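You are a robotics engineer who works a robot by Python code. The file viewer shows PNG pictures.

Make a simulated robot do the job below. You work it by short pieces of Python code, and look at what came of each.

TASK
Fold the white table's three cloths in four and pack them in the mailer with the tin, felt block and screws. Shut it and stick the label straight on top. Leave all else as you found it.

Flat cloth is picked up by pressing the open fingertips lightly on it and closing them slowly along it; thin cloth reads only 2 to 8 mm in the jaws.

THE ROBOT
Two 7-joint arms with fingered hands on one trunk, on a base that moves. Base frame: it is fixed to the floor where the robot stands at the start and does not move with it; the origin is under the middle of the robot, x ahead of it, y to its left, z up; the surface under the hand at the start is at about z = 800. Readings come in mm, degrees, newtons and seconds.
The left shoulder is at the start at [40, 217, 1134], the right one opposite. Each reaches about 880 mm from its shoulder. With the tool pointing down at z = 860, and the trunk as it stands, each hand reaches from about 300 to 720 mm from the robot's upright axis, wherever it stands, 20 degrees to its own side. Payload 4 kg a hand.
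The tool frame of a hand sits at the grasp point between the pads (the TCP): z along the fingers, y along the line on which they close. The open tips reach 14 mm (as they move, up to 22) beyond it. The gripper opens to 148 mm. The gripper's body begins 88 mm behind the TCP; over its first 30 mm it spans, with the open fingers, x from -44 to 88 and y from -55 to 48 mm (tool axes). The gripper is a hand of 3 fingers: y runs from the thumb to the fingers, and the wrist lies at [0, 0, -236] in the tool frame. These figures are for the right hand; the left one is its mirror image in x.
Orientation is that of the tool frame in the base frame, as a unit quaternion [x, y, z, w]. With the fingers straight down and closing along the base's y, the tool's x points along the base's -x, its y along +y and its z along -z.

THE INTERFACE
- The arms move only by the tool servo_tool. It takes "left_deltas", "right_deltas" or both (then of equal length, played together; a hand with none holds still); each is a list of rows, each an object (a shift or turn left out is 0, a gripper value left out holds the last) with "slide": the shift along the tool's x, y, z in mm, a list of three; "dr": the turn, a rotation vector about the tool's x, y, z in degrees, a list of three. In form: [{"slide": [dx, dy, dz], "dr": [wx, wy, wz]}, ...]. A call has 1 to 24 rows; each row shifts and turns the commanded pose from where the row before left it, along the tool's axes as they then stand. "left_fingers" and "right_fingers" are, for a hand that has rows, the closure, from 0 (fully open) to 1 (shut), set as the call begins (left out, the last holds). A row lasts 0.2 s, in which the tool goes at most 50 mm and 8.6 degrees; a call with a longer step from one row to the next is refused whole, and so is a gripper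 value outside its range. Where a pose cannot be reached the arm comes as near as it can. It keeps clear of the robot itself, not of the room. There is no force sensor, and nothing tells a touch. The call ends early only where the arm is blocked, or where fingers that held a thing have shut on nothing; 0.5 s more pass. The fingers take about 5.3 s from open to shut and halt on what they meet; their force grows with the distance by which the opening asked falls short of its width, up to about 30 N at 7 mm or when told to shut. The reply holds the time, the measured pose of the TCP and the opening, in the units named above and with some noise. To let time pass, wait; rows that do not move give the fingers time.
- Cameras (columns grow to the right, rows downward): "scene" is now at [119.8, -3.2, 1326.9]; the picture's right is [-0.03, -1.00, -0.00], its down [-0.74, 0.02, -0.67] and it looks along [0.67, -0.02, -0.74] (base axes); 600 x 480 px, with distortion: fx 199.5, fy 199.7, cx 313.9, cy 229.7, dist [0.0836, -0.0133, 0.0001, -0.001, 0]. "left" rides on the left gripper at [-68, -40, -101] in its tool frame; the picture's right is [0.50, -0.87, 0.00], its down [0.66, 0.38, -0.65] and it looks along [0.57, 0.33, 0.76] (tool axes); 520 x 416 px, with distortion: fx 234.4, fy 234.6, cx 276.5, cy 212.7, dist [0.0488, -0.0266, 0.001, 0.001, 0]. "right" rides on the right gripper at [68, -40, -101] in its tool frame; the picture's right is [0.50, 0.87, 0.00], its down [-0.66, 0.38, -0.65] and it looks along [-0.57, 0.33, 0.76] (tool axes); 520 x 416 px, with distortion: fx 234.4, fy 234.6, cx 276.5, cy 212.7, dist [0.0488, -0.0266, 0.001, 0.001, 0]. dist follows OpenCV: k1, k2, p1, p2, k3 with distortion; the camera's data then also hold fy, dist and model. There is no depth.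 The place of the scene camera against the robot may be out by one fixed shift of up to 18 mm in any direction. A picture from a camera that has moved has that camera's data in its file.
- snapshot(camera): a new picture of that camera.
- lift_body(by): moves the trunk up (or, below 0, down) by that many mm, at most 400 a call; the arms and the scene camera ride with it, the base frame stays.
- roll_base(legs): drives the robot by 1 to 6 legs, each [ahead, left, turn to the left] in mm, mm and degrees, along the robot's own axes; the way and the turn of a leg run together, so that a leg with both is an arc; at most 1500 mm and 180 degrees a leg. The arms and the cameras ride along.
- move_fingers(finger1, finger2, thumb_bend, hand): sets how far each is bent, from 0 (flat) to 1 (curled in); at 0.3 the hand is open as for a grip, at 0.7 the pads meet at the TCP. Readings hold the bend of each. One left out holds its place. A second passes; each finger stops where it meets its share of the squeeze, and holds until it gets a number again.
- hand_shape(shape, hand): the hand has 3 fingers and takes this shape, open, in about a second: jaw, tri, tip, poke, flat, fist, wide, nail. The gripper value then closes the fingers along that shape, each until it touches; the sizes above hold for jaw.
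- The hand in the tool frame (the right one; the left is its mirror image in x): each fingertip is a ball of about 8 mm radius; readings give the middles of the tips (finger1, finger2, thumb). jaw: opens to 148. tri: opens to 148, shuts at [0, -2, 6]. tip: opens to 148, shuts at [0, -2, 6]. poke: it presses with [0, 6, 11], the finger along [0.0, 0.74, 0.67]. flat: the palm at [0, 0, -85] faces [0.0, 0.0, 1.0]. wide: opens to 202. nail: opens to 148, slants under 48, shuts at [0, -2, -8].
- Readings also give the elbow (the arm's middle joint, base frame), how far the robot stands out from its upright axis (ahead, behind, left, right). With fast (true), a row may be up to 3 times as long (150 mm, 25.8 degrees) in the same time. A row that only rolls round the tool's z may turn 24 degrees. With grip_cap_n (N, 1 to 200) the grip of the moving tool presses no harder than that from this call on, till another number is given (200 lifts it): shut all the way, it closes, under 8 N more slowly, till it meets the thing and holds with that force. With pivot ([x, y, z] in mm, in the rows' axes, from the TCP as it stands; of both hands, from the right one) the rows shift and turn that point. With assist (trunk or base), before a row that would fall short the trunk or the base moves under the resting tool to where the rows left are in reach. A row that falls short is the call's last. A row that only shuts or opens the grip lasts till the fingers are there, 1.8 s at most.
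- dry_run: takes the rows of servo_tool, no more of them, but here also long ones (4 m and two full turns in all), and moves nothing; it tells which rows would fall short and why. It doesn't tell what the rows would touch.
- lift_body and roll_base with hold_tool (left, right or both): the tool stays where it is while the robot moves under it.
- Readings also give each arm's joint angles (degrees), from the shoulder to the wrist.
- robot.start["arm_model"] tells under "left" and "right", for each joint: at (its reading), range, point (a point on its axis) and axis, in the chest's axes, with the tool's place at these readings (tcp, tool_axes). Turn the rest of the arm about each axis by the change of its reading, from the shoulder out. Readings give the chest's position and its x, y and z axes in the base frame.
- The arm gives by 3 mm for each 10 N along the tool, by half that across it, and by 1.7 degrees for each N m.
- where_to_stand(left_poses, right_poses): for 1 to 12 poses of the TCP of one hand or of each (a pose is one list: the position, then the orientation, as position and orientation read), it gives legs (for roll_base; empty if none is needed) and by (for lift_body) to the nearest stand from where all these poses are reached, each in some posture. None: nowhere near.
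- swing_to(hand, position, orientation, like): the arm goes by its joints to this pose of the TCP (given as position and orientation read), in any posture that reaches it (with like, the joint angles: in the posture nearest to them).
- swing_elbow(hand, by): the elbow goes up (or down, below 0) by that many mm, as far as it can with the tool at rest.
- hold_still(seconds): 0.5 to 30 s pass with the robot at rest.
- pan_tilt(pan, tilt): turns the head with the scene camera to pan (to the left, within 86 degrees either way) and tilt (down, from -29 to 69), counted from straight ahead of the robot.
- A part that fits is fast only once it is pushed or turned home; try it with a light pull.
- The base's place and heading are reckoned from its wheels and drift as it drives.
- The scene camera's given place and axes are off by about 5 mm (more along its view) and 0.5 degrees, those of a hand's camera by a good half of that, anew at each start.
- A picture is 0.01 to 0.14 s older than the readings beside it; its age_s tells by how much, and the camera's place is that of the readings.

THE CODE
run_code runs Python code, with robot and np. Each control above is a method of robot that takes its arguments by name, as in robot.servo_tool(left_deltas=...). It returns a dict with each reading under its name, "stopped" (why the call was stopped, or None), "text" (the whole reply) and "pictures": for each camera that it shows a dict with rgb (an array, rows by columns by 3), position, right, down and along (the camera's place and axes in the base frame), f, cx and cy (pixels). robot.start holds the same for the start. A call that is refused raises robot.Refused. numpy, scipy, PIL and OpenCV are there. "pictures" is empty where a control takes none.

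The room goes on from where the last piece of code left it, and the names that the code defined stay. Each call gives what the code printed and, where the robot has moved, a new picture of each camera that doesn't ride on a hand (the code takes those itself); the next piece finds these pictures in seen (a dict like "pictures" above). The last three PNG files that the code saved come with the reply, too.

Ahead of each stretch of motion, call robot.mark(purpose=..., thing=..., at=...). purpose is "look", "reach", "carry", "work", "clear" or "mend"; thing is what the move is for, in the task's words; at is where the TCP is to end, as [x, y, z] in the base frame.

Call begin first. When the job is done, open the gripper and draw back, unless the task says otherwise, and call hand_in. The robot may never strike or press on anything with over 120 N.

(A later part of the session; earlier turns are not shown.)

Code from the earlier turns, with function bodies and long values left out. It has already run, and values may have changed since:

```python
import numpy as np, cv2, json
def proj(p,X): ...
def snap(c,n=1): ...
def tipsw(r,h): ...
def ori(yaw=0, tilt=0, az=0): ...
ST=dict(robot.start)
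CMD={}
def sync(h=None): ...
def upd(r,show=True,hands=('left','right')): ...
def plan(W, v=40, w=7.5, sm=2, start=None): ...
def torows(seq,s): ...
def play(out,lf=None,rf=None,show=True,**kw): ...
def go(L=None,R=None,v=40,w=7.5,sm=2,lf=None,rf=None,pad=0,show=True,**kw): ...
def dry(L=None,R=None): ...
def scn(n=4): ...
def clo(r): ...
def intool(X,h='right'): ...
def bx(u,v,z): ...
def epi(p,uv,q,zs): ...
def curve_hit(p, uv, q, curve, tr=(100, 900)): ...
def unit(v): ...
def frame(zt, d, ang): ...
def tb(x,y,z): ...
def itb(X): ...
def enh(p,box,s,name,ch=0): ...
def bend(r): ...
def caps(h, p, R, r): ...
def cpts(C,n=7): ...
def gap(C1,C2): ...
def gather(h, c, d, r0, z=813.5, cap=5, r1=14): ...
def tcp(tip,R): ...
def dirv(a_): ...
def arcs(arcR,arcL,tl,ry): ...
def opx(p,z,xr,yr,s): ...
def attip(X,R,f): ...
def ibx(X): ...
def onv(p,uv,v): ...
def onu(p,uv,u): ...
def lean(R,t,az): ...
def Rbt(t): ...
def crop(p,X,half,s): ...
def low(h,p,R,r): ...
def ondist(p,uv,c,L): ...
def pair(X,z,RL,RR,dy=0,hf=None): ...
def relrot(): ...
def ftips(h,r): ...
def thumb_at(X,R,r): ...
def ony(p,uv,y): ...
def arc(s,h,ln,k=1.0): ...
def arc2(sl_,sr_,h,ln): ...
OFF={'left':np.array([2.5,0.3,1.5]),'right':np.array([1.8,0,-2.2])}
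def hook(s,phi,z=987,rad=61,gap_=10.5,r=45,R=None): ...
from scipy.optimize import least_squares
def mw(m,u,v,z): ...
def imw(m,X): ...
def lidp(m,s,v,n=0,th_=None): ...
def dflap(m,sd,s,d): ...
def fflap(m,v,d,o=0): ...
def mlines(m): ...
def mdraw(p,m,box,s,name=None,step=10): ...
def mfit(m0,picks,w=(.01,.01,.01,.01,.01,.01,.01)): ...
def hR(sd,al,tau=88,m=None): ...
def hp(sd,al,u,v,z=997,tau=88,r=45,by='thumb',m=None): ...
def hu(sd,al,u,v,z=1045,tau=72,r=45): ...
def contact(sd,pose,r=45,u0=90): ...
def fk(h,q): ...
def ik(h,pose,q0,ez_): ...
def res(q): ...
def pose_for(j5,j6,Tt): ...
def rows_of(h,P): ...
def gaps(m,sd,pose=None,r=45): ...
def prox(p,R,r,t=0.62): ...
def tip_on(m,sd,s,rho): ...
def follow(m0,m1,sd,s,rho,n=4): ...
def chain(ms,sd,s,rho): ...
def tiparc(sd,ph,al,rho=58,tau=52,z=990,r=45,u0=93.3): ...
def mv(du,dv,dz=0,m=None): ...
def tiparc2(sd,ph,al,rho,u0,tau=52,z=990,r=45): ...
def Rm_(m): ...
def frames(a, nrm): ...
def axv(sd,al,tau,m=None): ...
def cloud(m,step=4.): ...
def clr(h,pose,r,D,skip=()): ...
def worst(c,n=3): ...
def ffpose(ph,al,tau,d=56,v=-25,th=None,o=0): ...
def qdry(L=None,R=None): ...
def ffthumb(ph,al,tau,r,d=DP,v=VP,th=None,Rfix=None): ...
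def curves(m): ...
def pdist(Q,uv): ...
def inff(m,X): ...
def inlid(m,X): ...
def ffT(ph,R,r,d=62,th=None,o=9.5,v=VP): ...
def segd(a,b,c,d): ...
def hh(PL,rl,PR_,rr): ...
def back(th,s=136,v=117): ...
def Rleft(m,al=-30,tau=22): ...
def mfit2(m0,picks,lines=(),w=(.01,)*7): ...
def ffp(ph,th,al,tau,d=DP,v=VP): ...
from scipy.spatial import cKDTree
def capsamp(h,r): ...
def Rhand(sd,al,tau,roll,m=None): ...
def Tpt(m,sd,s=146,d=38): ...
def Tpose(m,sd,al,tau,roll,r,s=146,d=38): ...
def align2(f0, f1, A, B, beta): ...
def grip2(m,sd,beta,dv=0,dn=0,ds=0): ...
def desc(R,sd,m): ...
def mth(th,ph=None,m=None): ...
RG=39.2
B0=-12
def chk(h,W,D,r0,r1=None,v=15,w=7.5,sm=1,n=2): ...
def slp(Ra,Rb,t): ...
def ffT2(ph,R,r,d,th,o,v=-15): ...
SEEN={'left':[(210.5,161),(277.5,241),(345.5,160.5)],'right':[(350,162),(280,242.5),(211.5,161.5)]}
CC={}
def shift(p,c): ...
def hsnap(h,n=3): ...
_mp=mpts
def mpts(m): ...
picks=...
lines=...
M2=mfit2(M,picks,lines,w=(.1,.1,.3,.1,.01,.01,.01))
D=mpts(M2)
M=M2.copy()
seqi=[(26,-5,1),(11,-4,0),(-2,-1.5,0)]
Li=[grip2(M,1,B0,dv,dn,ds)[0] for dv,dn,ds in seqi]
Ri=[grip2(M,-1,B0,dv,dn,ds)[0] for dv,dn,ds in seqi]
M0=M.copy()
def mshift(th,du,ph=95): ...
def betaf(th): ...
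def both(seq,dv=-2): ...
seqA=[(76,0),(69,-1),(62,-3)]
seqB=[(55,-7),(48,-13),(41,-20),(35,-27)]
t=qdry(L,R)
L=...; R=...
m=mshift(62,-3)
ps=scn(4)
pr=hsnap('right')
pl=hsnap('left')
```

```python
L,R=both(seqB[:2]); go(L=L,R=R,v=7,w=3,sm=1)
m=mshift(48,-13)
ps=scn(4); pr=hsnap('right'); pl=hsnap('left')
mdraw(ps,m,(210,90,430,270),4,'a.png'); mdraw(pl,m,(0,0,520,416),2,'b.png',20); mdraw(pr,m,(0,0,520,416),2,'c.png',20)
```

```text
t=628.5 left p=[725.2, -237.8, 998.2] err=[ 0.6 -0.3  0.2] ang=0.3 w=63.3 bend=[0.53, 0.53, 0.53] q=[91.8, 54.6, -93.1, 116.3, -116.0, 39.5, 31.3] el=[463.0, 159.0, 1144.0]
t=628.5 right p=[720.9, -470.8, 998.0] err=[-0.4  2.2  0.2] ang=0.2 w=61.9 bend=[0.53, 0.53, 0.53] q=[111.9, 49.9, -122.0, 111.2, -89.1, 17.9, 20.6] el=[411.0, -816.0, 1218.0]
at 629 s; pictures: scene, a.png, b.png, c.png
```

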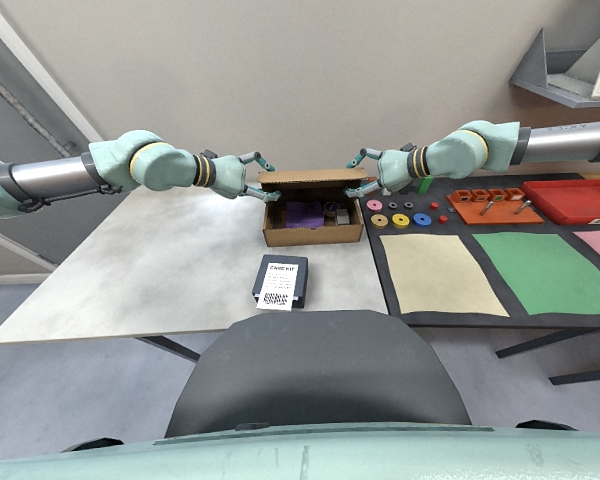

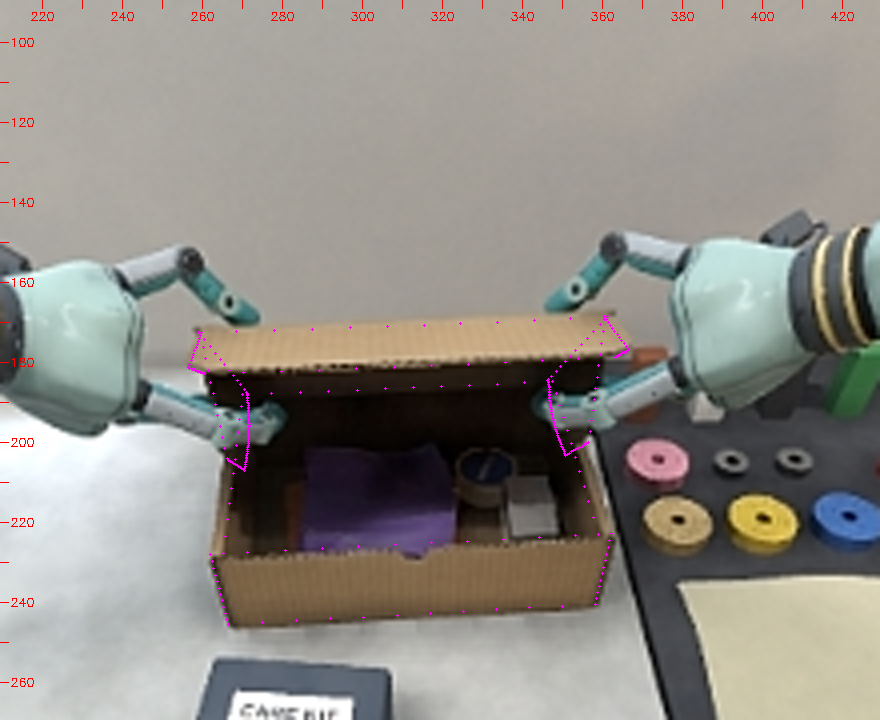

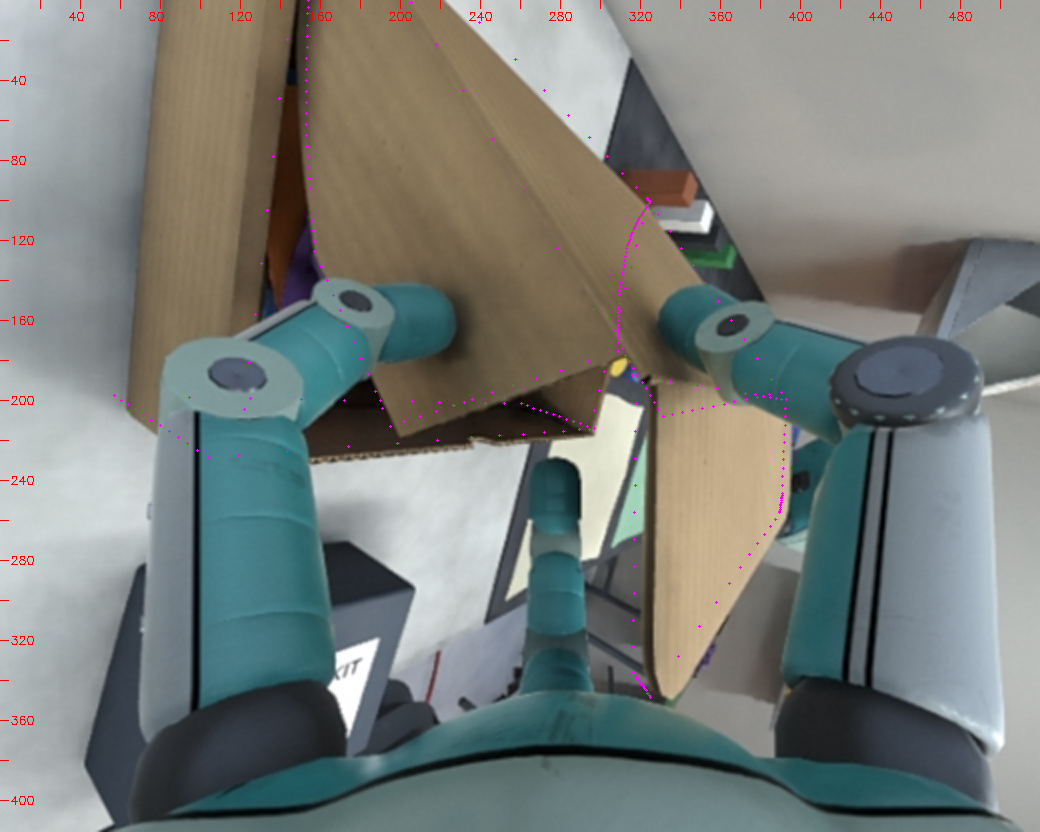

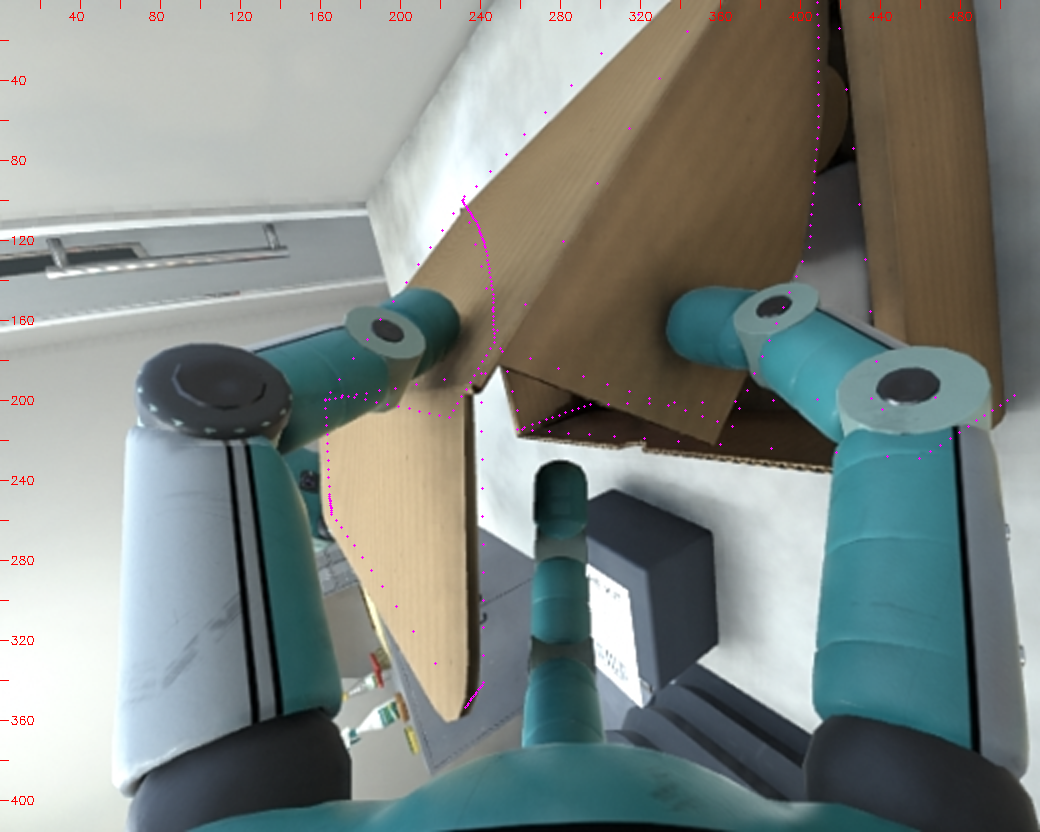

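```python
for th,du in ((42,-19),(36,-26)):
    m=mshift(th,du); D=cloud(m)
    for beta in (-5,5,15,25,35):
        P=grip2(m,-1,beta,-2,0)[0]; q,e,el=ik('right',P,ST['right_joint angles'],1205); PL_=grip2(m,1,beta,-2,0)[0]; ql=ik('left',PL_,ST['left_joint angles'],1130)[0]
        print(th,beta,desc(P[1],-1,m),q.round(0),ql.round(0)[4:],worst(clr('right',P,RG,D,skip=[(2,'dR'),(8,'lid'),(8,'ff')]),1))
```

```text
42 -5 (-81, 57) [ 108.   46. -124.   89.  -27.   50.  -64.] [-62.  52. -35.] [((4, 'ff'), 7.1)]
42 5 (-69, 57) [ 109.   50. -123.  101.  -33.   31.  -48.] [-78.  38. -12.] [((3, 'ff'), 9.4)]
42 15 (-57, 58) [ 110.   52. -124.  111.  -65.   14.   -9.] [-110.   33.   22.] [((3, 'ff'), 10.9)]
42 25 (-46, 60) [ 110.   52. -125.  119. -152.   18.   76.] [-147.   39.   54.] [((7, 'lid'), 12.9)]
42 35 (-35, 63) [ 109.   49. -127.  126. -182.   37.   95.] [-173.   54.   71.] [((9, 'ff'), 7.9)]
36 -5 (-90, 58) [ 107.   43. -129.   84.  -22.   61.  -81.] [-53.  60. -53.] [((4, 'ff'), 5.2)]
36 5 (-79, 58) [ 109.   48. -128.   96.  -21.   41.  -72.] [-61.  43. -37.] [((4, 'ff'), 6.7)]
36 15 (-67, 59) [ 110.   51. -129.  106.  -22.   21.  -61.] [-81.  29. -10.] [((3, 'ff'), 9.3)]
36 25 (-56, 61) [ 111.   53. -130.  116.  -93.    2.   19.] [-127.   25.   37.] [((3, 'ff'), 10.7)]
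36 35 (-45, 64) [ 110.   51. -133.  123. -194.   22.  109.] [-168.   37.   70.] [((3, 'ff'), 12.9)]
at 629 s; pictures: none, as the robot has not moved
```

```python
seqC=[(43,-19,14,17),(38,-26,18.5,21)]
L=[grip2(mshift(th,du),1,bl,-2,0)[0] for th,du,br,bl in seqC]; R=[grip2(mshift(th,du),-1,br,-2,0)[0] for th,du,br,bl in seqC]
print([ik('right',P,ST['right_joint angles'],1205)[0].round(0) for P in R])
t=qdry(L,R); print(t)
if 'fall short' not in t: go(L=L,R=R,v=7,w=3,sm=1)
m=mshift(38,-26)
ps=scn(4); pr=hsnap('right'); pl=hsnap('left')
mdraw(ps,m,(210,120,430,290),4,'a.png'); mdraw(pl,m,(0,0,520,416),2,'b.png',20); mdraw(pr,m,(0,0,520,416),2,'c.png',20)
```

```text
[array([ 109.,   52., -123.,  110.,  -68.,   15.,   -5.]), array([ 110.,   53., -128.,  112.,  -43.,   11.,  -33.])]
every row is in reach
t=630.6 left p=[694.4, -234.2, 973.7] err=[ 0.8  0.4 -0.1] ang=0.2 w=62.6 bend=[0.53, 0.53, 0.53] q=[85.7, 59.2, -93.4, 121.2, -119.2, 30.2, 27.9] el=[440.0, 179.0, 1121.0]
t=630.6 right p=[689.3, -473.5, 973.5] err=[-0.8  1.8 -0.6] ang=0.1 w=61.2 bend=[0.53, 0.53, 0.53] q=[100.5, 56.4, -112.7, 113.4, -76.8, 18.9, -6.9] el=[391.0, -840.0, 1168.0]
at 631 s; pictures: scene, a.png, b.png, c.png
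```

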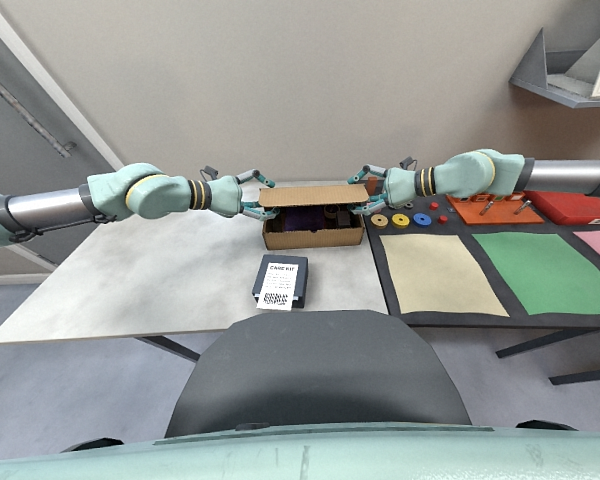

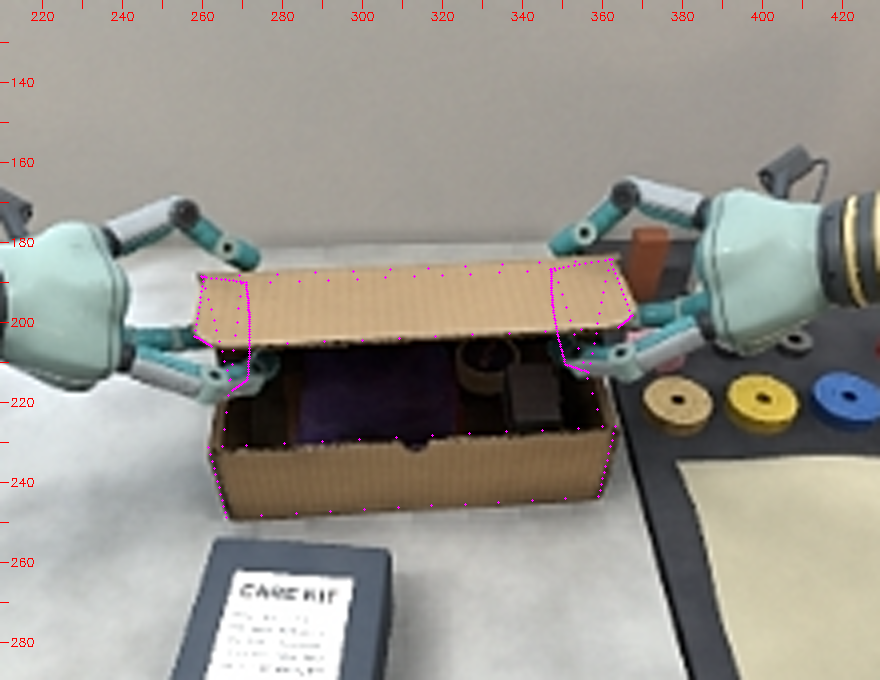

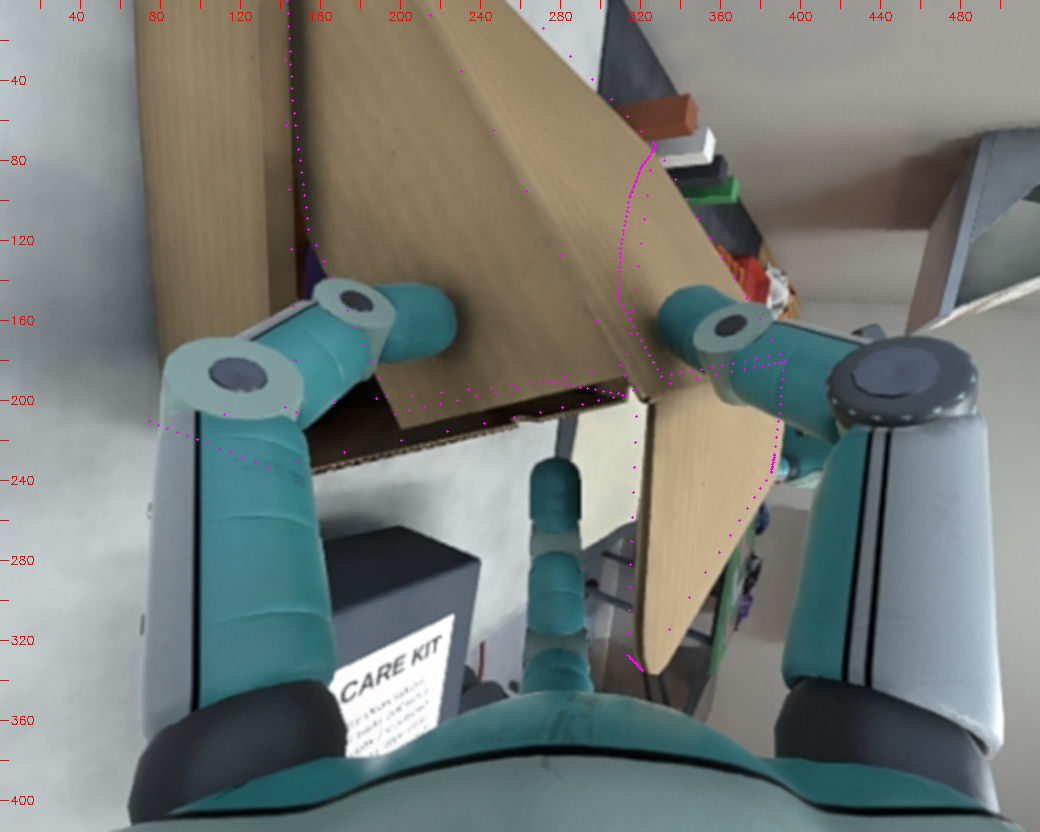

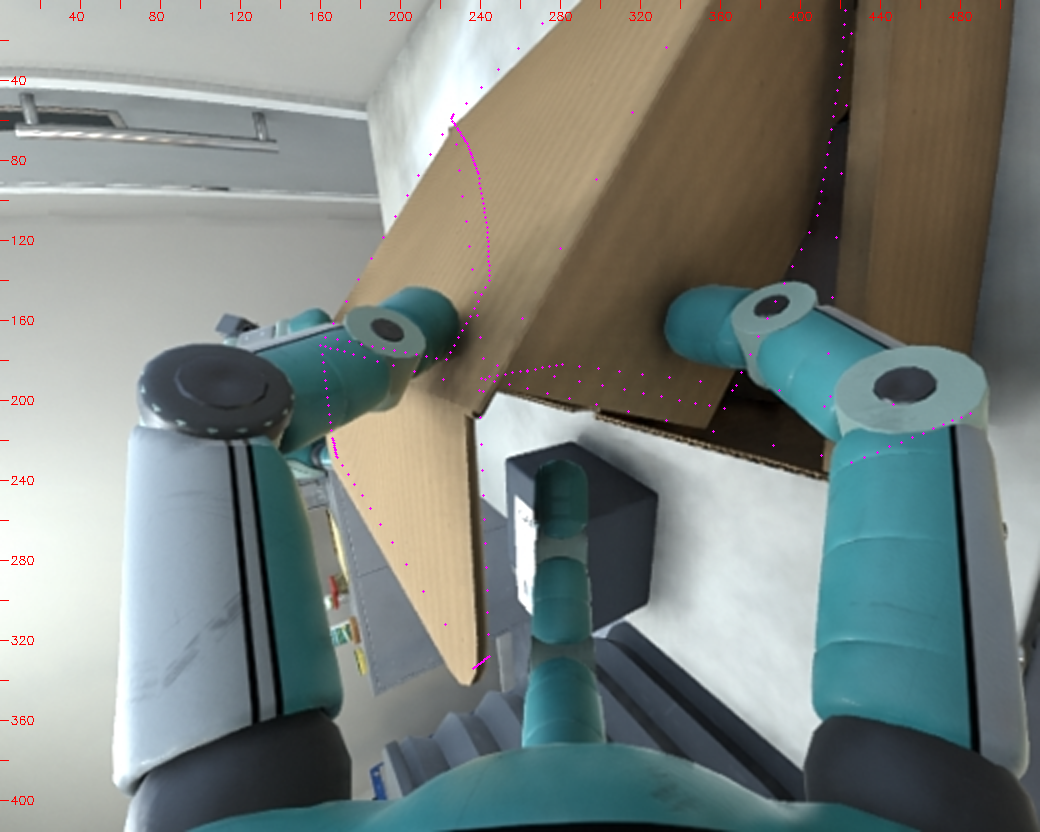

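```python
picks=[(ps,'fbL',(266.5,249.5)),(ps,'fbR',(359.3,244.5)),(ps,'creaseL',(259.5,188.3)),(ps,'creaseR',(362,184.3)),(pr,'topR',(354,214)),(pl,'topL',(200,213.5)),(pl,'frootL',(325,202)),(pr,'frootR',(235.5,207)),(pl,'rootL',(314,190)),(pr,'rootR',(250,194)),(pr,'creaseL',(162,178))]
lines=[(pl,'ffsideL',[(324,215),(322,260),(320,300)]),(pr,'ffsideR',[(236,215),(238,260),(239,300)]),(pl,'frim',[(160,235),(240,217),(300,201)]),(pr,'frim',[(270,201),(330,215),(400,235)]),(ps,'fftip',[(280,205.3),(320,203.3),(350,201.5)]),(ps,'frim',[(280,231.5),(340,228)]),(pl,'riminL',[(146,40),(147,100)]),(pr,'riminR',[(424,80),(420,130)])]
M2=mfit2(mshift(39,-31),picks,lines,w=(.05,.05,.1,.05,.01,.01,.01))
for h in ('left','right'): print(h,[inlid(M2,t).round(1) for t in tipsw(ST,h)])
M=M2.copy()
Q=np.vstack([np.vstack(list(cloud(mth(th,92),4).values())) for th in (41,30,15,1)]+[np.array([mw(M,94,v,z) for v in np.arange(-148,149,3.) for z in np.arange(803,887,3.)])]); tr=cKDTree(Q)
res=[]
for r_ in (9,25,39,55):
    CP,CR,CI=capsamp('left',r_); F=ftips('left',r_); tipcap={0:5,1:2,2:8}
    for al in range(-100,-44,7):
      for tau in range(25,66,7):
        for roll in range(-120,121,10):
            R=Rhand(1,al,tau,roll); Fw=R.apply(F); k=int(np.argmin(Fw@mv(1,0,0)))
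            for vb in (30,60,90):
                p=attip(mw(M,103.5,vb,868),R,F[k]); wr=np.linalg.norm(p+R.apply([0,0,-236])-[211,-106,1137])
                if wr>632: continue
                W=p+R.apply(CP); c=np.minimum(tr.query(W)[0]-CR-1.5,W[:,2]-CR-803)
                oth=c[~np.isin(CI,[2,5,8] if r_<12 else [tipcap[k]])].min(); own=c[CI==tipcap[k]].min()
                if oth>4 and own>-1.5: res.append((vb,r_,al,tau,roll,k,round(float(oth),1),int(wr)))
for vb in (30,60,90):
    rs=sorted([x for x in res if x[0]==vb],key=lambda x:-min(x[6],12)+abs(x[4])/30+abs(x[1]-39)/15); print(len(rs),rs[:6])
```

```text
fit [ 750.  -356.7   -1.4   39.    95.    99.2   33.3] rms 1.08
left [array([143. , 143.7,  38.8]), array([190.7,  99. ,  55.8]), array([173.5, 107.4, -10.4])]
right [array([ 141. , -140.1,   37.6]), array([191.1, -97.7,  54.2]), array([ 173.5, -103.8,   -9.8])]
0 []
0 []
0 []
at 631 s; pictures: none, as the robot has not moved
```

```python
res=[]
for r_ in (25,39,55,70):
    CP,CR,CI=capsamp('left',r_); F=ftips('left',r_); tipcap={0:5,1:2,2:8}
    for al in range(-100,-44,9):
      for tau in range(25,76,10):
        for roll in range(-70,71,14):
            R=Rhand(1,al,tau,roll); RC=R.apply(CP); RF=R.apply(F); wv=R.apply([0,0,-236])
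            for k in range(3):
              for vb in (40,70,100,125):
                for zb in (858,872):
                  p=mw(M,104,vb,zb)-RF[k]; wr=np.linalg.norm(p+wv-[211,-106,1137])
                  if wr>632: continue
                  W=p+RC; c=np.minimum(tr.query(W,distance_upper_bound=90)[0]-CR-1.5,W[:,2]-CR-803)
                  own=np.isin(CI,[tipcap[k],tipcap[k]-1])
                  if c[~own].min()>4 and c[own].min()>-1.5: res.append((vb,zb,r_,al,tau,roll,k,round(float(c[~own].min()),1),int(wr)))
for vb in (40,70,100,125):
    rs=sorted([x for x in res if x[0]==vb],key=lambda x:-min(x[7],12)+abs(x[5])/30+abs(x[2]-39)/15); print(len(rs),rs[:6])
```

```text
0 []
0 []
7 [(100, 872, 70, -82, 25, -56, 2, 14.4, 626), (100, 872, 70, -82, 25, 70, 1, 12.4, 619), (100, 872, 55, -64, 25, 42, 1, 9.0, 602), (100, 872, 55, -73, 25, -70, 2, 9.7, 617), (100, 872, 70, -73, 25, -56, 2, 9.0, 601), (100, 872, 55, -82, 25, -56, 2, 5.4, 628)]
64 [(125, 872, 39, -46, 25, 28, 1, 12.2, 575), (125, 872, 39, -73, 25, 42, 1, 18.3, 624), (125, 872, 39, -64, 25, 42, 1, 14.2, 603), (125, 872, 39, -82, 25, -56, 2, 11.7, 630), (125, 872, 39, -73, 25, -70, 2, 14.9, 618), (125, 872, 55, -82, 25, -42, 2, 14.1, 616)]
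at 631 s; pictures: none, as the robot has not moved
```

```python
def mst(th,ph,m=None):
    m=(M if m is None else m).copy(); m[3]=th; m[6]=ph; m[4]=m[5]=90; return m
RHO=50; RP=40
states=[(39,33),(37,55),(33,76),(29,94),(25.5,107),(22,107),(19,104)]
DS=[cloud(mst(*s_)) for s_ in states]; TR=[cKDTree(np.vstack(list(D.values()))) for D in DS]
CP,CR,CI=capsamp('right',RP); F=ftips('right',RP); mE=mst(22,107); tipcap={0:2,1:5,2:8}
out=[]
for k in (0,1):
  for dvx in (-40,-20,0,20,40):
    A=fflap(mE,35,RHO,9.5)
    ss=[s for s in np.arange(120,186,0.25) if np.linalg.norm(lidp(mE,s,35+dvx,-10)-A)<=RP*np.sqrt(3)]
    if not ss: continue
    B=lidp(mE,ss[0],35+dvx,-10)
    for beta in range(-40,41,10):
        R=align2(F[k],F[2],A,B,beta); al,tau=desc(R,-1,mE)
        if not(-75<al<10 and tau<68): continue
        cs=[]
        for s_,t_ in zip(states,TR):
            p=attip(fflap(mst(*s_),35,RHO,9.5),R,F[k]); W=p+R.apply(CP); c=t_.query(W)[0]-CR-1.5
            cs.append((c[~np.isin(CI,[tipcap[k],8])].min(),c[CI==tipcap[k]].min(),c[CI==8].min()))
        cs=np.array(cs)
        if cs[:,0].min()<2.5: continue
        P=(attip(A,R,F[k]),R); q,e,el=ik('right',P,[110,30,-115,115,-120,50,60],1220)
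        P0=(attip(fflap(mst(37,55),35,RHO,9.5),R,F[k]),R)
        print(k,dvx,ss[0],beta,(al,tau),cs.min(0).round(1),q.round(0),hh(CMD['left'],RG,P0,RP))
```

```text
at 631 s; pictures: none, as the robot has not moved
```

```python
for k in (0,1):
  for dvx in (-30,0,30):
    A=fflap(mE,35,RHO,9.5)
    ss=[s for s in np.arange(120,186,0.25) if np.linalg.norm(lidp(mE,s,35+dvx,-10)-A)<=RP*np.sqrt(3)]
    if not ss: print(k,dvx,'none'); continue
    B=lidp(mE,ss[0],35+dvx,-10)
    for beta in range(-40,41,20):
        R=align2(F[k],F[2],A,B,beta); al,tau=desc(R,-1,mE); cs=[]
        for s_,t_ in zip(states,TR):
            p=attip(fflap(mst(*s_),35,RHO,9.5),R,F[k]); W=p+R.apply(CP); c=t_.query(W)[0]-CR-1.5; c2=np.where(np.isin(CI,[tipcap[k]]),99,c)
            cs.append(f'{CI[c2.argmin()]}:{c2.min():.0f}')
        q,e,el=ik('right',(attip(A,R,F[k]),R),[110,30,-115,115,-120,50,60],1220)
        print(k,dvx,ss[0],beta,(al,tau),cs,q.round(0)[3:])
```

```text
0 -30 167.5 -40 (88, 58) ['1:-2', '5:-4', '4:-10', '4:-9', '9:-11', '9:-11', '9:-11'] [ 19. -98. 139.  74.]
0 -30 167.5 -20 (66, 50) ['1:-2', '5:3', '5:-8', '4:-10', '4:-9', '4:-9', '4:-10'] [  62. -115.  115.  116.]
0 -30 167.5 0 (39, 47) ['1:-3', '1:5', '5:-4', '5:-8', '5:-9', '5:-8', '4:-9'] [  91. -146.  119.  128.]
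0 -30 167.5 20 (13, 50) ['1:-6', '1:3', '5:2', '5:-5', '5:-6', '5:-7', '5:-8'] [ 112. -163.  113.  141.]
0 -30 167.5 40 (-10, 58) ['1:-8', '1:-0', '1:8', '5:1', '5:-3', '5:-3', '5:-3'] [ 126. -182.  103.  155.]
0 0 149.0 -40 (53, 54) ['4:-3', '4:-10', '3:-11', '3:-9', '3:-11', '3:-11', '3:-10'] [  71. -124.  112.   98.]
0 0 149.0 -20 (30, 43) ['1:1', '5:-7', '4:-10', '4:-10', '3:-11', '3:-11', '3:-11'] [  94. -145.  111.  105.]
0 0 149.0 0 (0, 39) ['1:-0', '1:7', '5:-3', '5:-8', '4:-10', '4:-10', '4:-10'] [ 110. -150.   94.  114.]
0 0 149.0 20 (-30, 43) ['1:-3', '1:4', '8:10', '5:3', '5:-8', '5:-8', '5:-8'] [ 119. -153.   67.  125.]
0 0 149.0 40 (-53, 54) ['1:-6', '1:-0', '1:6', '8:4', '12:1', '12:-2', '12:-2'] [ 120. -165.   34.  146.]
0 30 167.5 -40 (10, 58) ['1:-2', '5:-5', '5:-8', '5:-8', '5:-8', '5:-8', '5:-8'] [ 112. -169.  115.  101.]
0 30 167.5 -20 (-13, 50) ['1:-2', '1:4', '1:10', '8:2', '8:1', '8:0', '8:-1'] [ 122. -169.   93.  103.]
0 30 167.5 0 (-39, 47) ['1:-2', '1:2', '1:6', '8:2', '8:1', '8:0', '8:-1'] [ 123. -159.   59.  105.]
0 30 167.5 20 (-66, 50) ['1:-4', '1:-2', '1:1', '8:2', '8:1', '8:0', '8:-1'] [ 115. -133.   20.   93.]
0 30 167.5 40 (-88, 58) ['1:-6', '1:-6', '1:-5', '1:-3', '1:-2', '1:-1', '1:-1'] [ 99.   7.  26. -50.]
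1 -30 167.5 -40 (88, 58) ['4:-7', '4:-6', '4:-5', '4:-3', '4:-2', '4:-2', '4:-2'] [ 42. -87. 128.  31.]
1 -30 167.5 -20 (66, 50) ['4:-4', '4:-2', '4:1', '8:2', '8:1', '8:0', '8:-1'] [  77. -135.  131.   56.]
1 -30 167.5 0 (39, 47) ['4:-2', '4:2', '4:6', '8:2', '8:1', '8:0', '8:-1'] [ 101. -151.  125.   70.]
1 -30 167.5 20 (13, 50) ['4:-1', '4:5', '4:10', '8:2', '8:1', '8:0', '8:-1'] [ 119. -166.  115.   84.]
1 -30 167.5 40 (-10, 58) ['4:-2', '2:-5', '2:-8', '2:-8', '2:-8', '2:-7', '2:-7'] [ 130. -187.  102.   99.]
1 0 149.0 -40 (53, 54) ['4:-6', '4:-0', '4:6', '8:4', '8:2', '8:0', '8:-2'] [  83. -144.  129.   33.]
1 0 149.0 -20 (30, 43) ['4:-3', '4:4', '8:10', '2:3', '2:-8', '2:-8', '2:-8'] [ 102. -151.  117.   42.]
1 0 149.0 0 (0, 39) ['4:-0', '4:7', '2:-3', '2:-9', '1:-9', '1:-9', '1:-9'] [ 116. -152.   94.   53.]
1 0 149.0 20 (-30, 43) ['4:1', '2:-6', '1:-11', '1:-10', '0:-11', '0:-10', '0:-10'] [ 121. -154.   62.   66.]
1 0 149.0 40 (-53, 54) ['1:-3', '1:-9', '0:-10', '0:-11', '0:-10', '0:-10', '0:-10'] [ 117. -173.   26.   95.]
1 30 167.5 -40 (10, 58) ['4:-8', '4:-0', '4:8', '2:1', '2:-3', '2:-3', '2:-3'] [ 117. -175.  120.   35.]
1 30 167.5 -20 (-13, 50) ['4:-6', '4:3', '2:2', '2:-5', '2:-7', '2:-7', '2:-8'] [ 123. -169.   90.   39.]
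1 30 167.5 0 (-39, 47) ['4:-3', '4:5', '2:-4', '2:-8', '2:-8', '2:-8', '1:-9'] [ 120. -156.   52.   41.]
1 30 167.5 20 (-66, 50) ['4:-2', '2:3', '2:-9', '1:-10', '1:-10', '1:-9', '1:-10'] [ 108. -112.   13.   15.]
1 30 167.5 40 (-88, 58) ['4:-2', '2:-5', '1:-9', '1:-10', '9:-11', '9:-11', '9:-11'] [  89. -145.  -36.   74.]
at 631 s; pictures: none, as the robot has not moved
```

```python
VPp=38
A=fflap(mE,VPp,RHO,9.5); ss=[s for s in np.arange(120,186,0.25) if np.linalg.norm(lidp(mE,s,VPp+25,-10)-A)<=RP*np.sqrt(3)]
RT=align2(F[0],F[2],A,lidp(mE,ss[0],VPp+25,-10),8); print(ss[0],desc(RT,-1,M))
def Ppose(th,ph,rho=RHO,o=9.5,m=None,v=None,R=None):
    R=RT if R is None else R
    return (attip(fflap(mst(th,ph,m),VPp if v is None else v,rho,o),R,ftips('right',RP)[0])+OFF['right'],R)
for s_,D in zip(states,DS):
    P=Ppose(*s_); print(s_,worst(clr('right',P,RP,D,skip=[(2,'ff')]),2),hh(CMD['left'],RG,P,RP))
p0,R0_=CMD['right']; nout=lidp(M,0,0,-1)-lidp(M,0,0,0)
Rt=[(p0+mv(0,-14,0)+3*nout,R0_),(p0+mv(-4,-58,0)+5*nout,R0_),(mw(M,-85,-195,1030),slp(R0_,RT,0.2)),(mw(M,-100,-130,1068),slp(R0_,RT,0.55)),(mw(M,-100,-10,1068),slp(R0_,RT,0.92)),Ppose(39,33,o=24),Ppose(38,44),Ppose(37,55)]
chk('right',Rt[:6],DS[0],RP,n=1)
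print([hh(CMD['left'],RG,P,RP) for P in Rt[3:]])
print(qdry(R=Rt+[Ppose(*s_) for s_ in states[2:]]))
# left backstop refinement
res=[]
for r_ in (50,60,70):
    CPl,CRl,CIl=capsamp('left',r_); Fl=ftips('left',r_)
    for al in range(-94,-54,6):
      for tau in (15,20,25,30,35):
        for roll in range(-84,-20,8):
            R=Rhand(1,al,tau,roll); RC=R.apply(CPl); RF=R.apply(Fl); wv=R.apply([0,0,-236])
            for vb in (95,105):
                p=mw(M,104,vb,870)-RF[2]; wr=np.linalg.norm(p+wv-[211,-106,1137])
                if wr>628: continue
                W=p+RC; c=np.minimum(tr.query(W,distance_upper_bound=90)[0]-CRl-1.5,W[:,2]-CRl-803); own=np.isin(CIl,[7,8])
                if c[~own].min()>6 and c[own].min()>-1: res.append((vb,r_,al,tau,roll,round(float(c[~own].min()),1),round(float(c[own].min()),1),int(wr)))
for vb in (95,105): print(sorted([x for x in res if x[0]==vb],key=lambda x:-min(x[5],13)+x[1]/10+x[7]/20)[:5])
```

```text
160.25 (-41, 44)
(39, 33) [((1, 'ff'), -2.1), ((0, 'ff'), 11.4)] (50.1, 9, 4)
(37, 55) [((1, 'ff'), 2.6), ((0, 'ff'), 22.4)] (28.8, 0, 5)
(33, 76) [((1, 'ff'), 6.8), ((8, 'lid'), 10.8)] (2.5, 1, 5)
(29, 94) [((8, 'lid'), 2.4), ((8, 'ff'), 5.2)] (-13.0, 1, 5)
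(25.5, 107) [((8, 'lid'), 1.3), ((1, 'ff'), 9.7)] (-7.8, 1, 4)
(22, 107) [((8, 'lid'), 0.1), ((1, 'ff'), 9.8)] (1.3, 1, 4)
(19, 104) [((8, 'lid'), -1.3), ((2, 'walls'), 5.3)] (10.0, 1, 4)
right 27 ['0:2dR 1', '1:8lid 4', '2:8dR 5', '3:8lid 14', '4:8dR 23', '5:5ff 25', '6:5ff 23', '7:5ff 26', '8:5ff 24', '9:5ff 19', '10:5ff 22', '11:5ff 29', '12:2ff 28', '13:2ff 22', '14:2ff 18', '15:1ff 16', '16:1ff 15', '17:1ff 15', '18:1ff 15', '19:1ff 15', '20:1ff 15', '21:1ff 15', '22:1ff 14', '23:1ff 14', '24:1ff 13', '25:1ff 13', '26:1ff 12']
[(204.9, 1, 5), (107.0, 1, 5), (54.1, 9, 4), (40.3, 0, 5), (28.8, 0, 5)]
every row is in reach
[(95, 60, -64, 15, -76, 13.2, -0.9, 614), (95, 70, -82, 20, -52, 15.1, -0.7, 622), (95, 70, -82, 15, -52, 16.5, -0.5, 623), (95, 70, -88, 15, -44, 15.1, 0.0, 627), (95, 70, -88, 20, -44, 12.8, 0.0, 627)]
[(105, 60, -58, 20, -76, 13.7, -0.8, 593), (105, 60, -58, 15, -76, 15.9, -0.3, 602), (105, 60, -64, 15, -68, 13.2, 0.1, 606), (105, 60, -70, 25, -68, 15.3, -0.9, 608), (105, 60, -70, 20, -68, 16.8, -0.5, 612)]
at 631 s; pictures: scene
```

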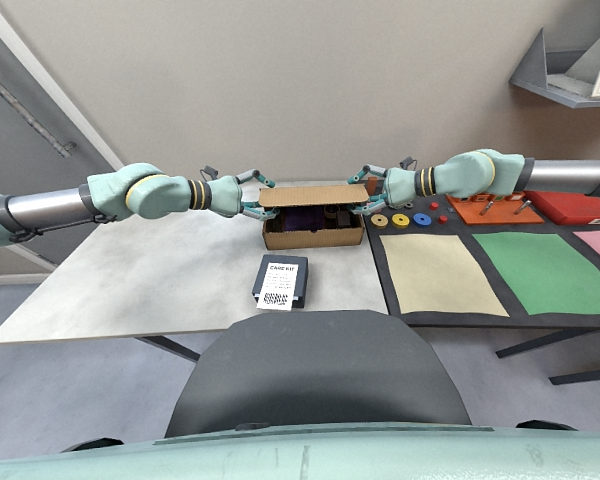

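```python
Rt=Rt[:6]+[Ppose(38,43)]
Lh=grip2(mshift(36.5,-27),1,21,0,0)[0]
print(worst(clr('left',Lh,RG,cloud(mst(37.5,43)),skip=[(5,'dL'),(8,'lid')]),2))
t=qdry([Lh]*len(Rt),Rt); print(t)
if 'fall short' not in t:
    robot.mark(purpose='reach',thing='mailer front flap',at=list(map(float,Rt[-1][0])))
    go(L=[Lh,Lh],R=Rt[:2],v=12,sm=1)
    go(R=Rt[2:6],v=26,sm=1,rf=clo(RP))
m=mst(38,33)
ps=scn(4); pr=hsnap('right'); pl=hsnap('left')
mdraw(ps,m,(210,120,430,290),4,'a.png'); mdraw(pl,m,(0,0,520,416),2,'b.png',20); mdraw(pr,m,(0,0,520,416),2,'c.png',20)
```

```text
[((0, 'ff'), 4.8), ((1, 'ff'), 6.2)]
every row is in reach
t=632.3 left p=[690.8, -232.0, 970.3] err=[ 0.5 -0.2  0.1] ang=0.3 w=61.6 bend=[0.53, 0.53, 0.54] q=[88.3, 59.6, -97.5, 119.9, -110.4, 26.4, 20.1] el=[439.0, 180.0, 1128.0]
t=632.3 right p=[686.7, -530.6, 977.8] err=[-1.1  2.7 -0.2] ang=0.1 w=61.9 bend=[0.54, 0.53, 0.53] q=[94.1, 63.9, -102.8, 109.6, -65.8, 30.2, -28.2] el=[353.0, -865.0, 1145.0]
t=636.5 right p=[658.0, -289.9, 1063.4] err=[-0.6  2.7 -0.5] ang=0.3 w=63.0 bend=[0.53, 0.53, 0.53] q=[119.0, 21.7, -105.5, 119.7, -126.4, 57.9, 91.8] el=[488.0, -665.0, 1300.0]
at 637 s; pictures: scene, a.png, b.png, c.png
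```

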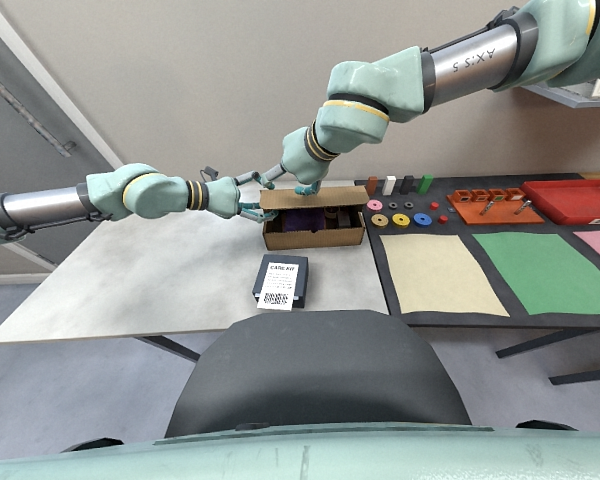

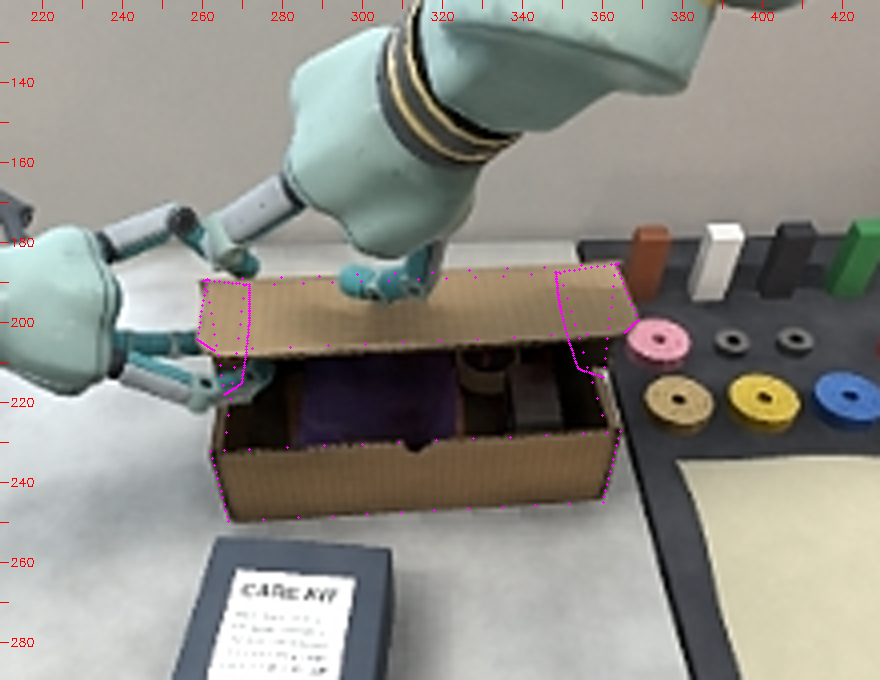

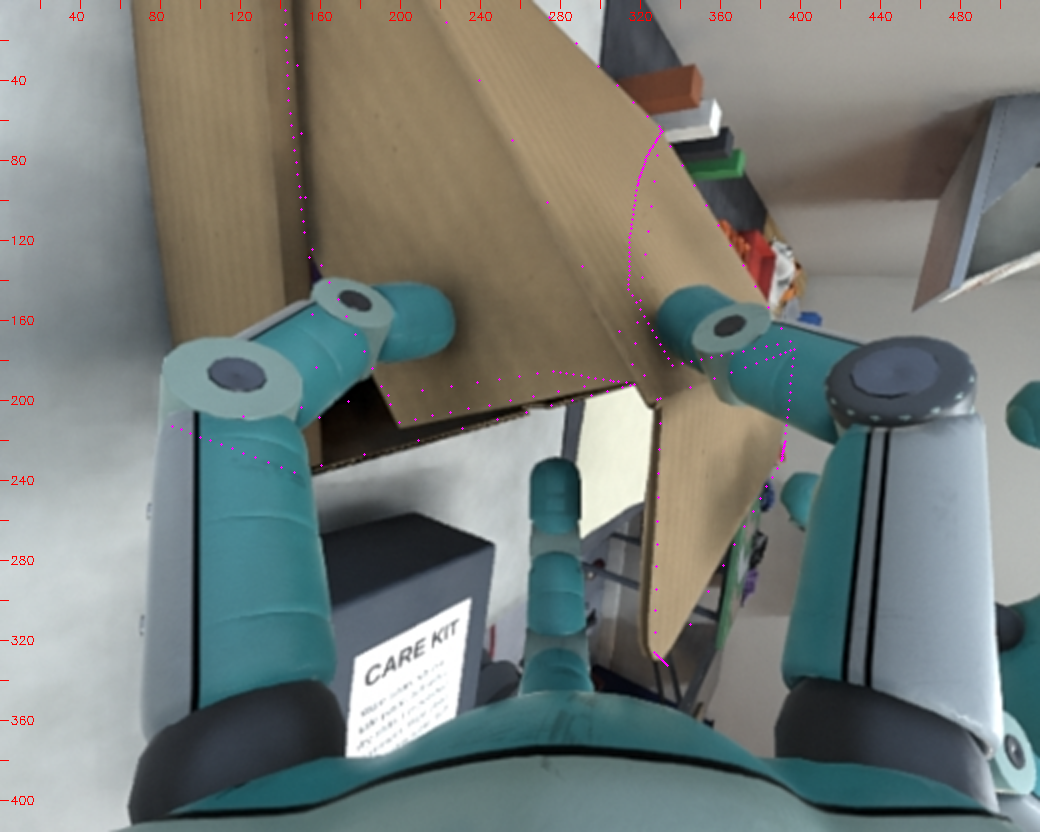

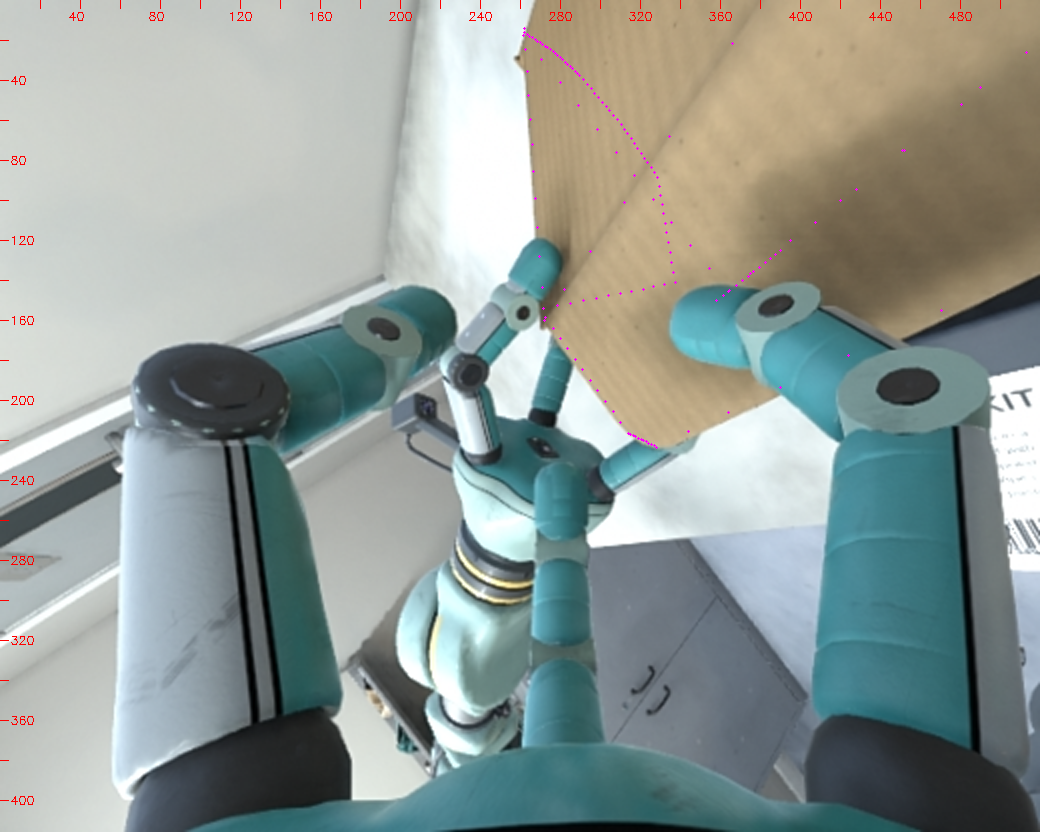

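```python
RB_=60; RBk=Rhand(1,-64,18,-70)
PBk=(attip(mw(M,105.5,103,870),RBk,ftips('left',RB_)[2])+OFF['left'],RBk)
p0,R0_=CMD['left']; nout=lidp(M,0,0,-1)-lidp(M,0,0,0)
La=[(p0+mv(0,14,0)+4*nout,R0_),(p0+mv(0,60,0)+5*nout,R0_)]
Lb=[(mw(M,15,222,975),slp(R0_,RBk,0.4)),(PBk[0]+mv(8,28,58),slp(R0_,RBk,0.88)),(PBk[0]+mv(12,6,24),RBk),(PBk[0]+mv(7,0,2),RBk),PBk]
chk('left',La,cloud(mst(37,45)),RG,n=1)
c0=CMD['left']; CMD['left']=La[-1]; chk('left',Lb,cloud(mst(37,54)),RG,RB_); CMD['left']=c0
print(imw(M,PBk[0]).round(0),[hh(PBk,RB_,Ppose(*s_),RP) for s_ in states[3:]])
t=qdry(L=La+Lb); print(t)
if 'fall short' not in t:
    robot.mark(purpose='work',thing='mailer front flap',at=list(map(float,Ppose(19,104)[0])))
    go(R=[Ppose(37,44)],v=9)
    go(L=La,R=[Ppose(36.7,45),Ppose(36.3,48)],v=12,sm=1)
m=mst(36.3,48)
ps=scn(4); pr=hsnap('right'); pl=hsnap('left')
mdraw(ps,m,(210,120,430,290),4,'a.png'); mdraw(pl,m,(0,0,520,416),2,'b.png',20); mdraw(pr,m,(0,0,520,416),2,'c.png',20)
```

```text
left 6 ['0:0ff 2', '1:1ff 5', '2:8dL 5', '3:8dL 11', '4:8dL 21', '5:8dL 26']
left 19 ['0:2dL 29', '2:2dL 35', '4:2dL 50', '6:2dL 60', '8:2dL 57', '10:2walls 50', '12:2walls 40', '14:8lid 27', '16:8lid 13', '18:7lid 2']
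[ 88. 160. 858.] [(126.7, 9, 8), (121.5, 9, 8), (123.6, 9, 8), (126.6, 9, 7)]
every row is in reach
t=638.1 right p=[650.2, -289.8, 1033.0] err=[-0.8  2.6  0.1] ang=0.3 w=63.3 bend=[0.53, 0.53, 0.53] q=[115.5, 21.4, -106.6, 122.7, -134.0, 59.6, 96.4] el=[498.0, -664.0, 1281.0]
t=640.6 left p=[695.6, -171.8, 974.1] err=[ 0.7  0.  -0. ] ang=0.2 w=62.6 bend=[0.53, 0.53, 0.53] q=[87.8, 66.8, -95.7, 116.1, -85.7, 28.1, -8.0] el=[401.0, 207.0, 1129.0]
t=640.6 right p=[649.2, -290.1, 1026.9] err=[-0.4  2.3 -0. ] ang=0.3 w=63.3 bend=[0.53, 0.53, 0.53] q=[115.3, 21.2, -107.7, 123.1, -135.4, 58.9, 98.0] el=[499.0, -663.0, 1280.0]
at 641 s; pictures: scene, a.png, b.png, c.png
```

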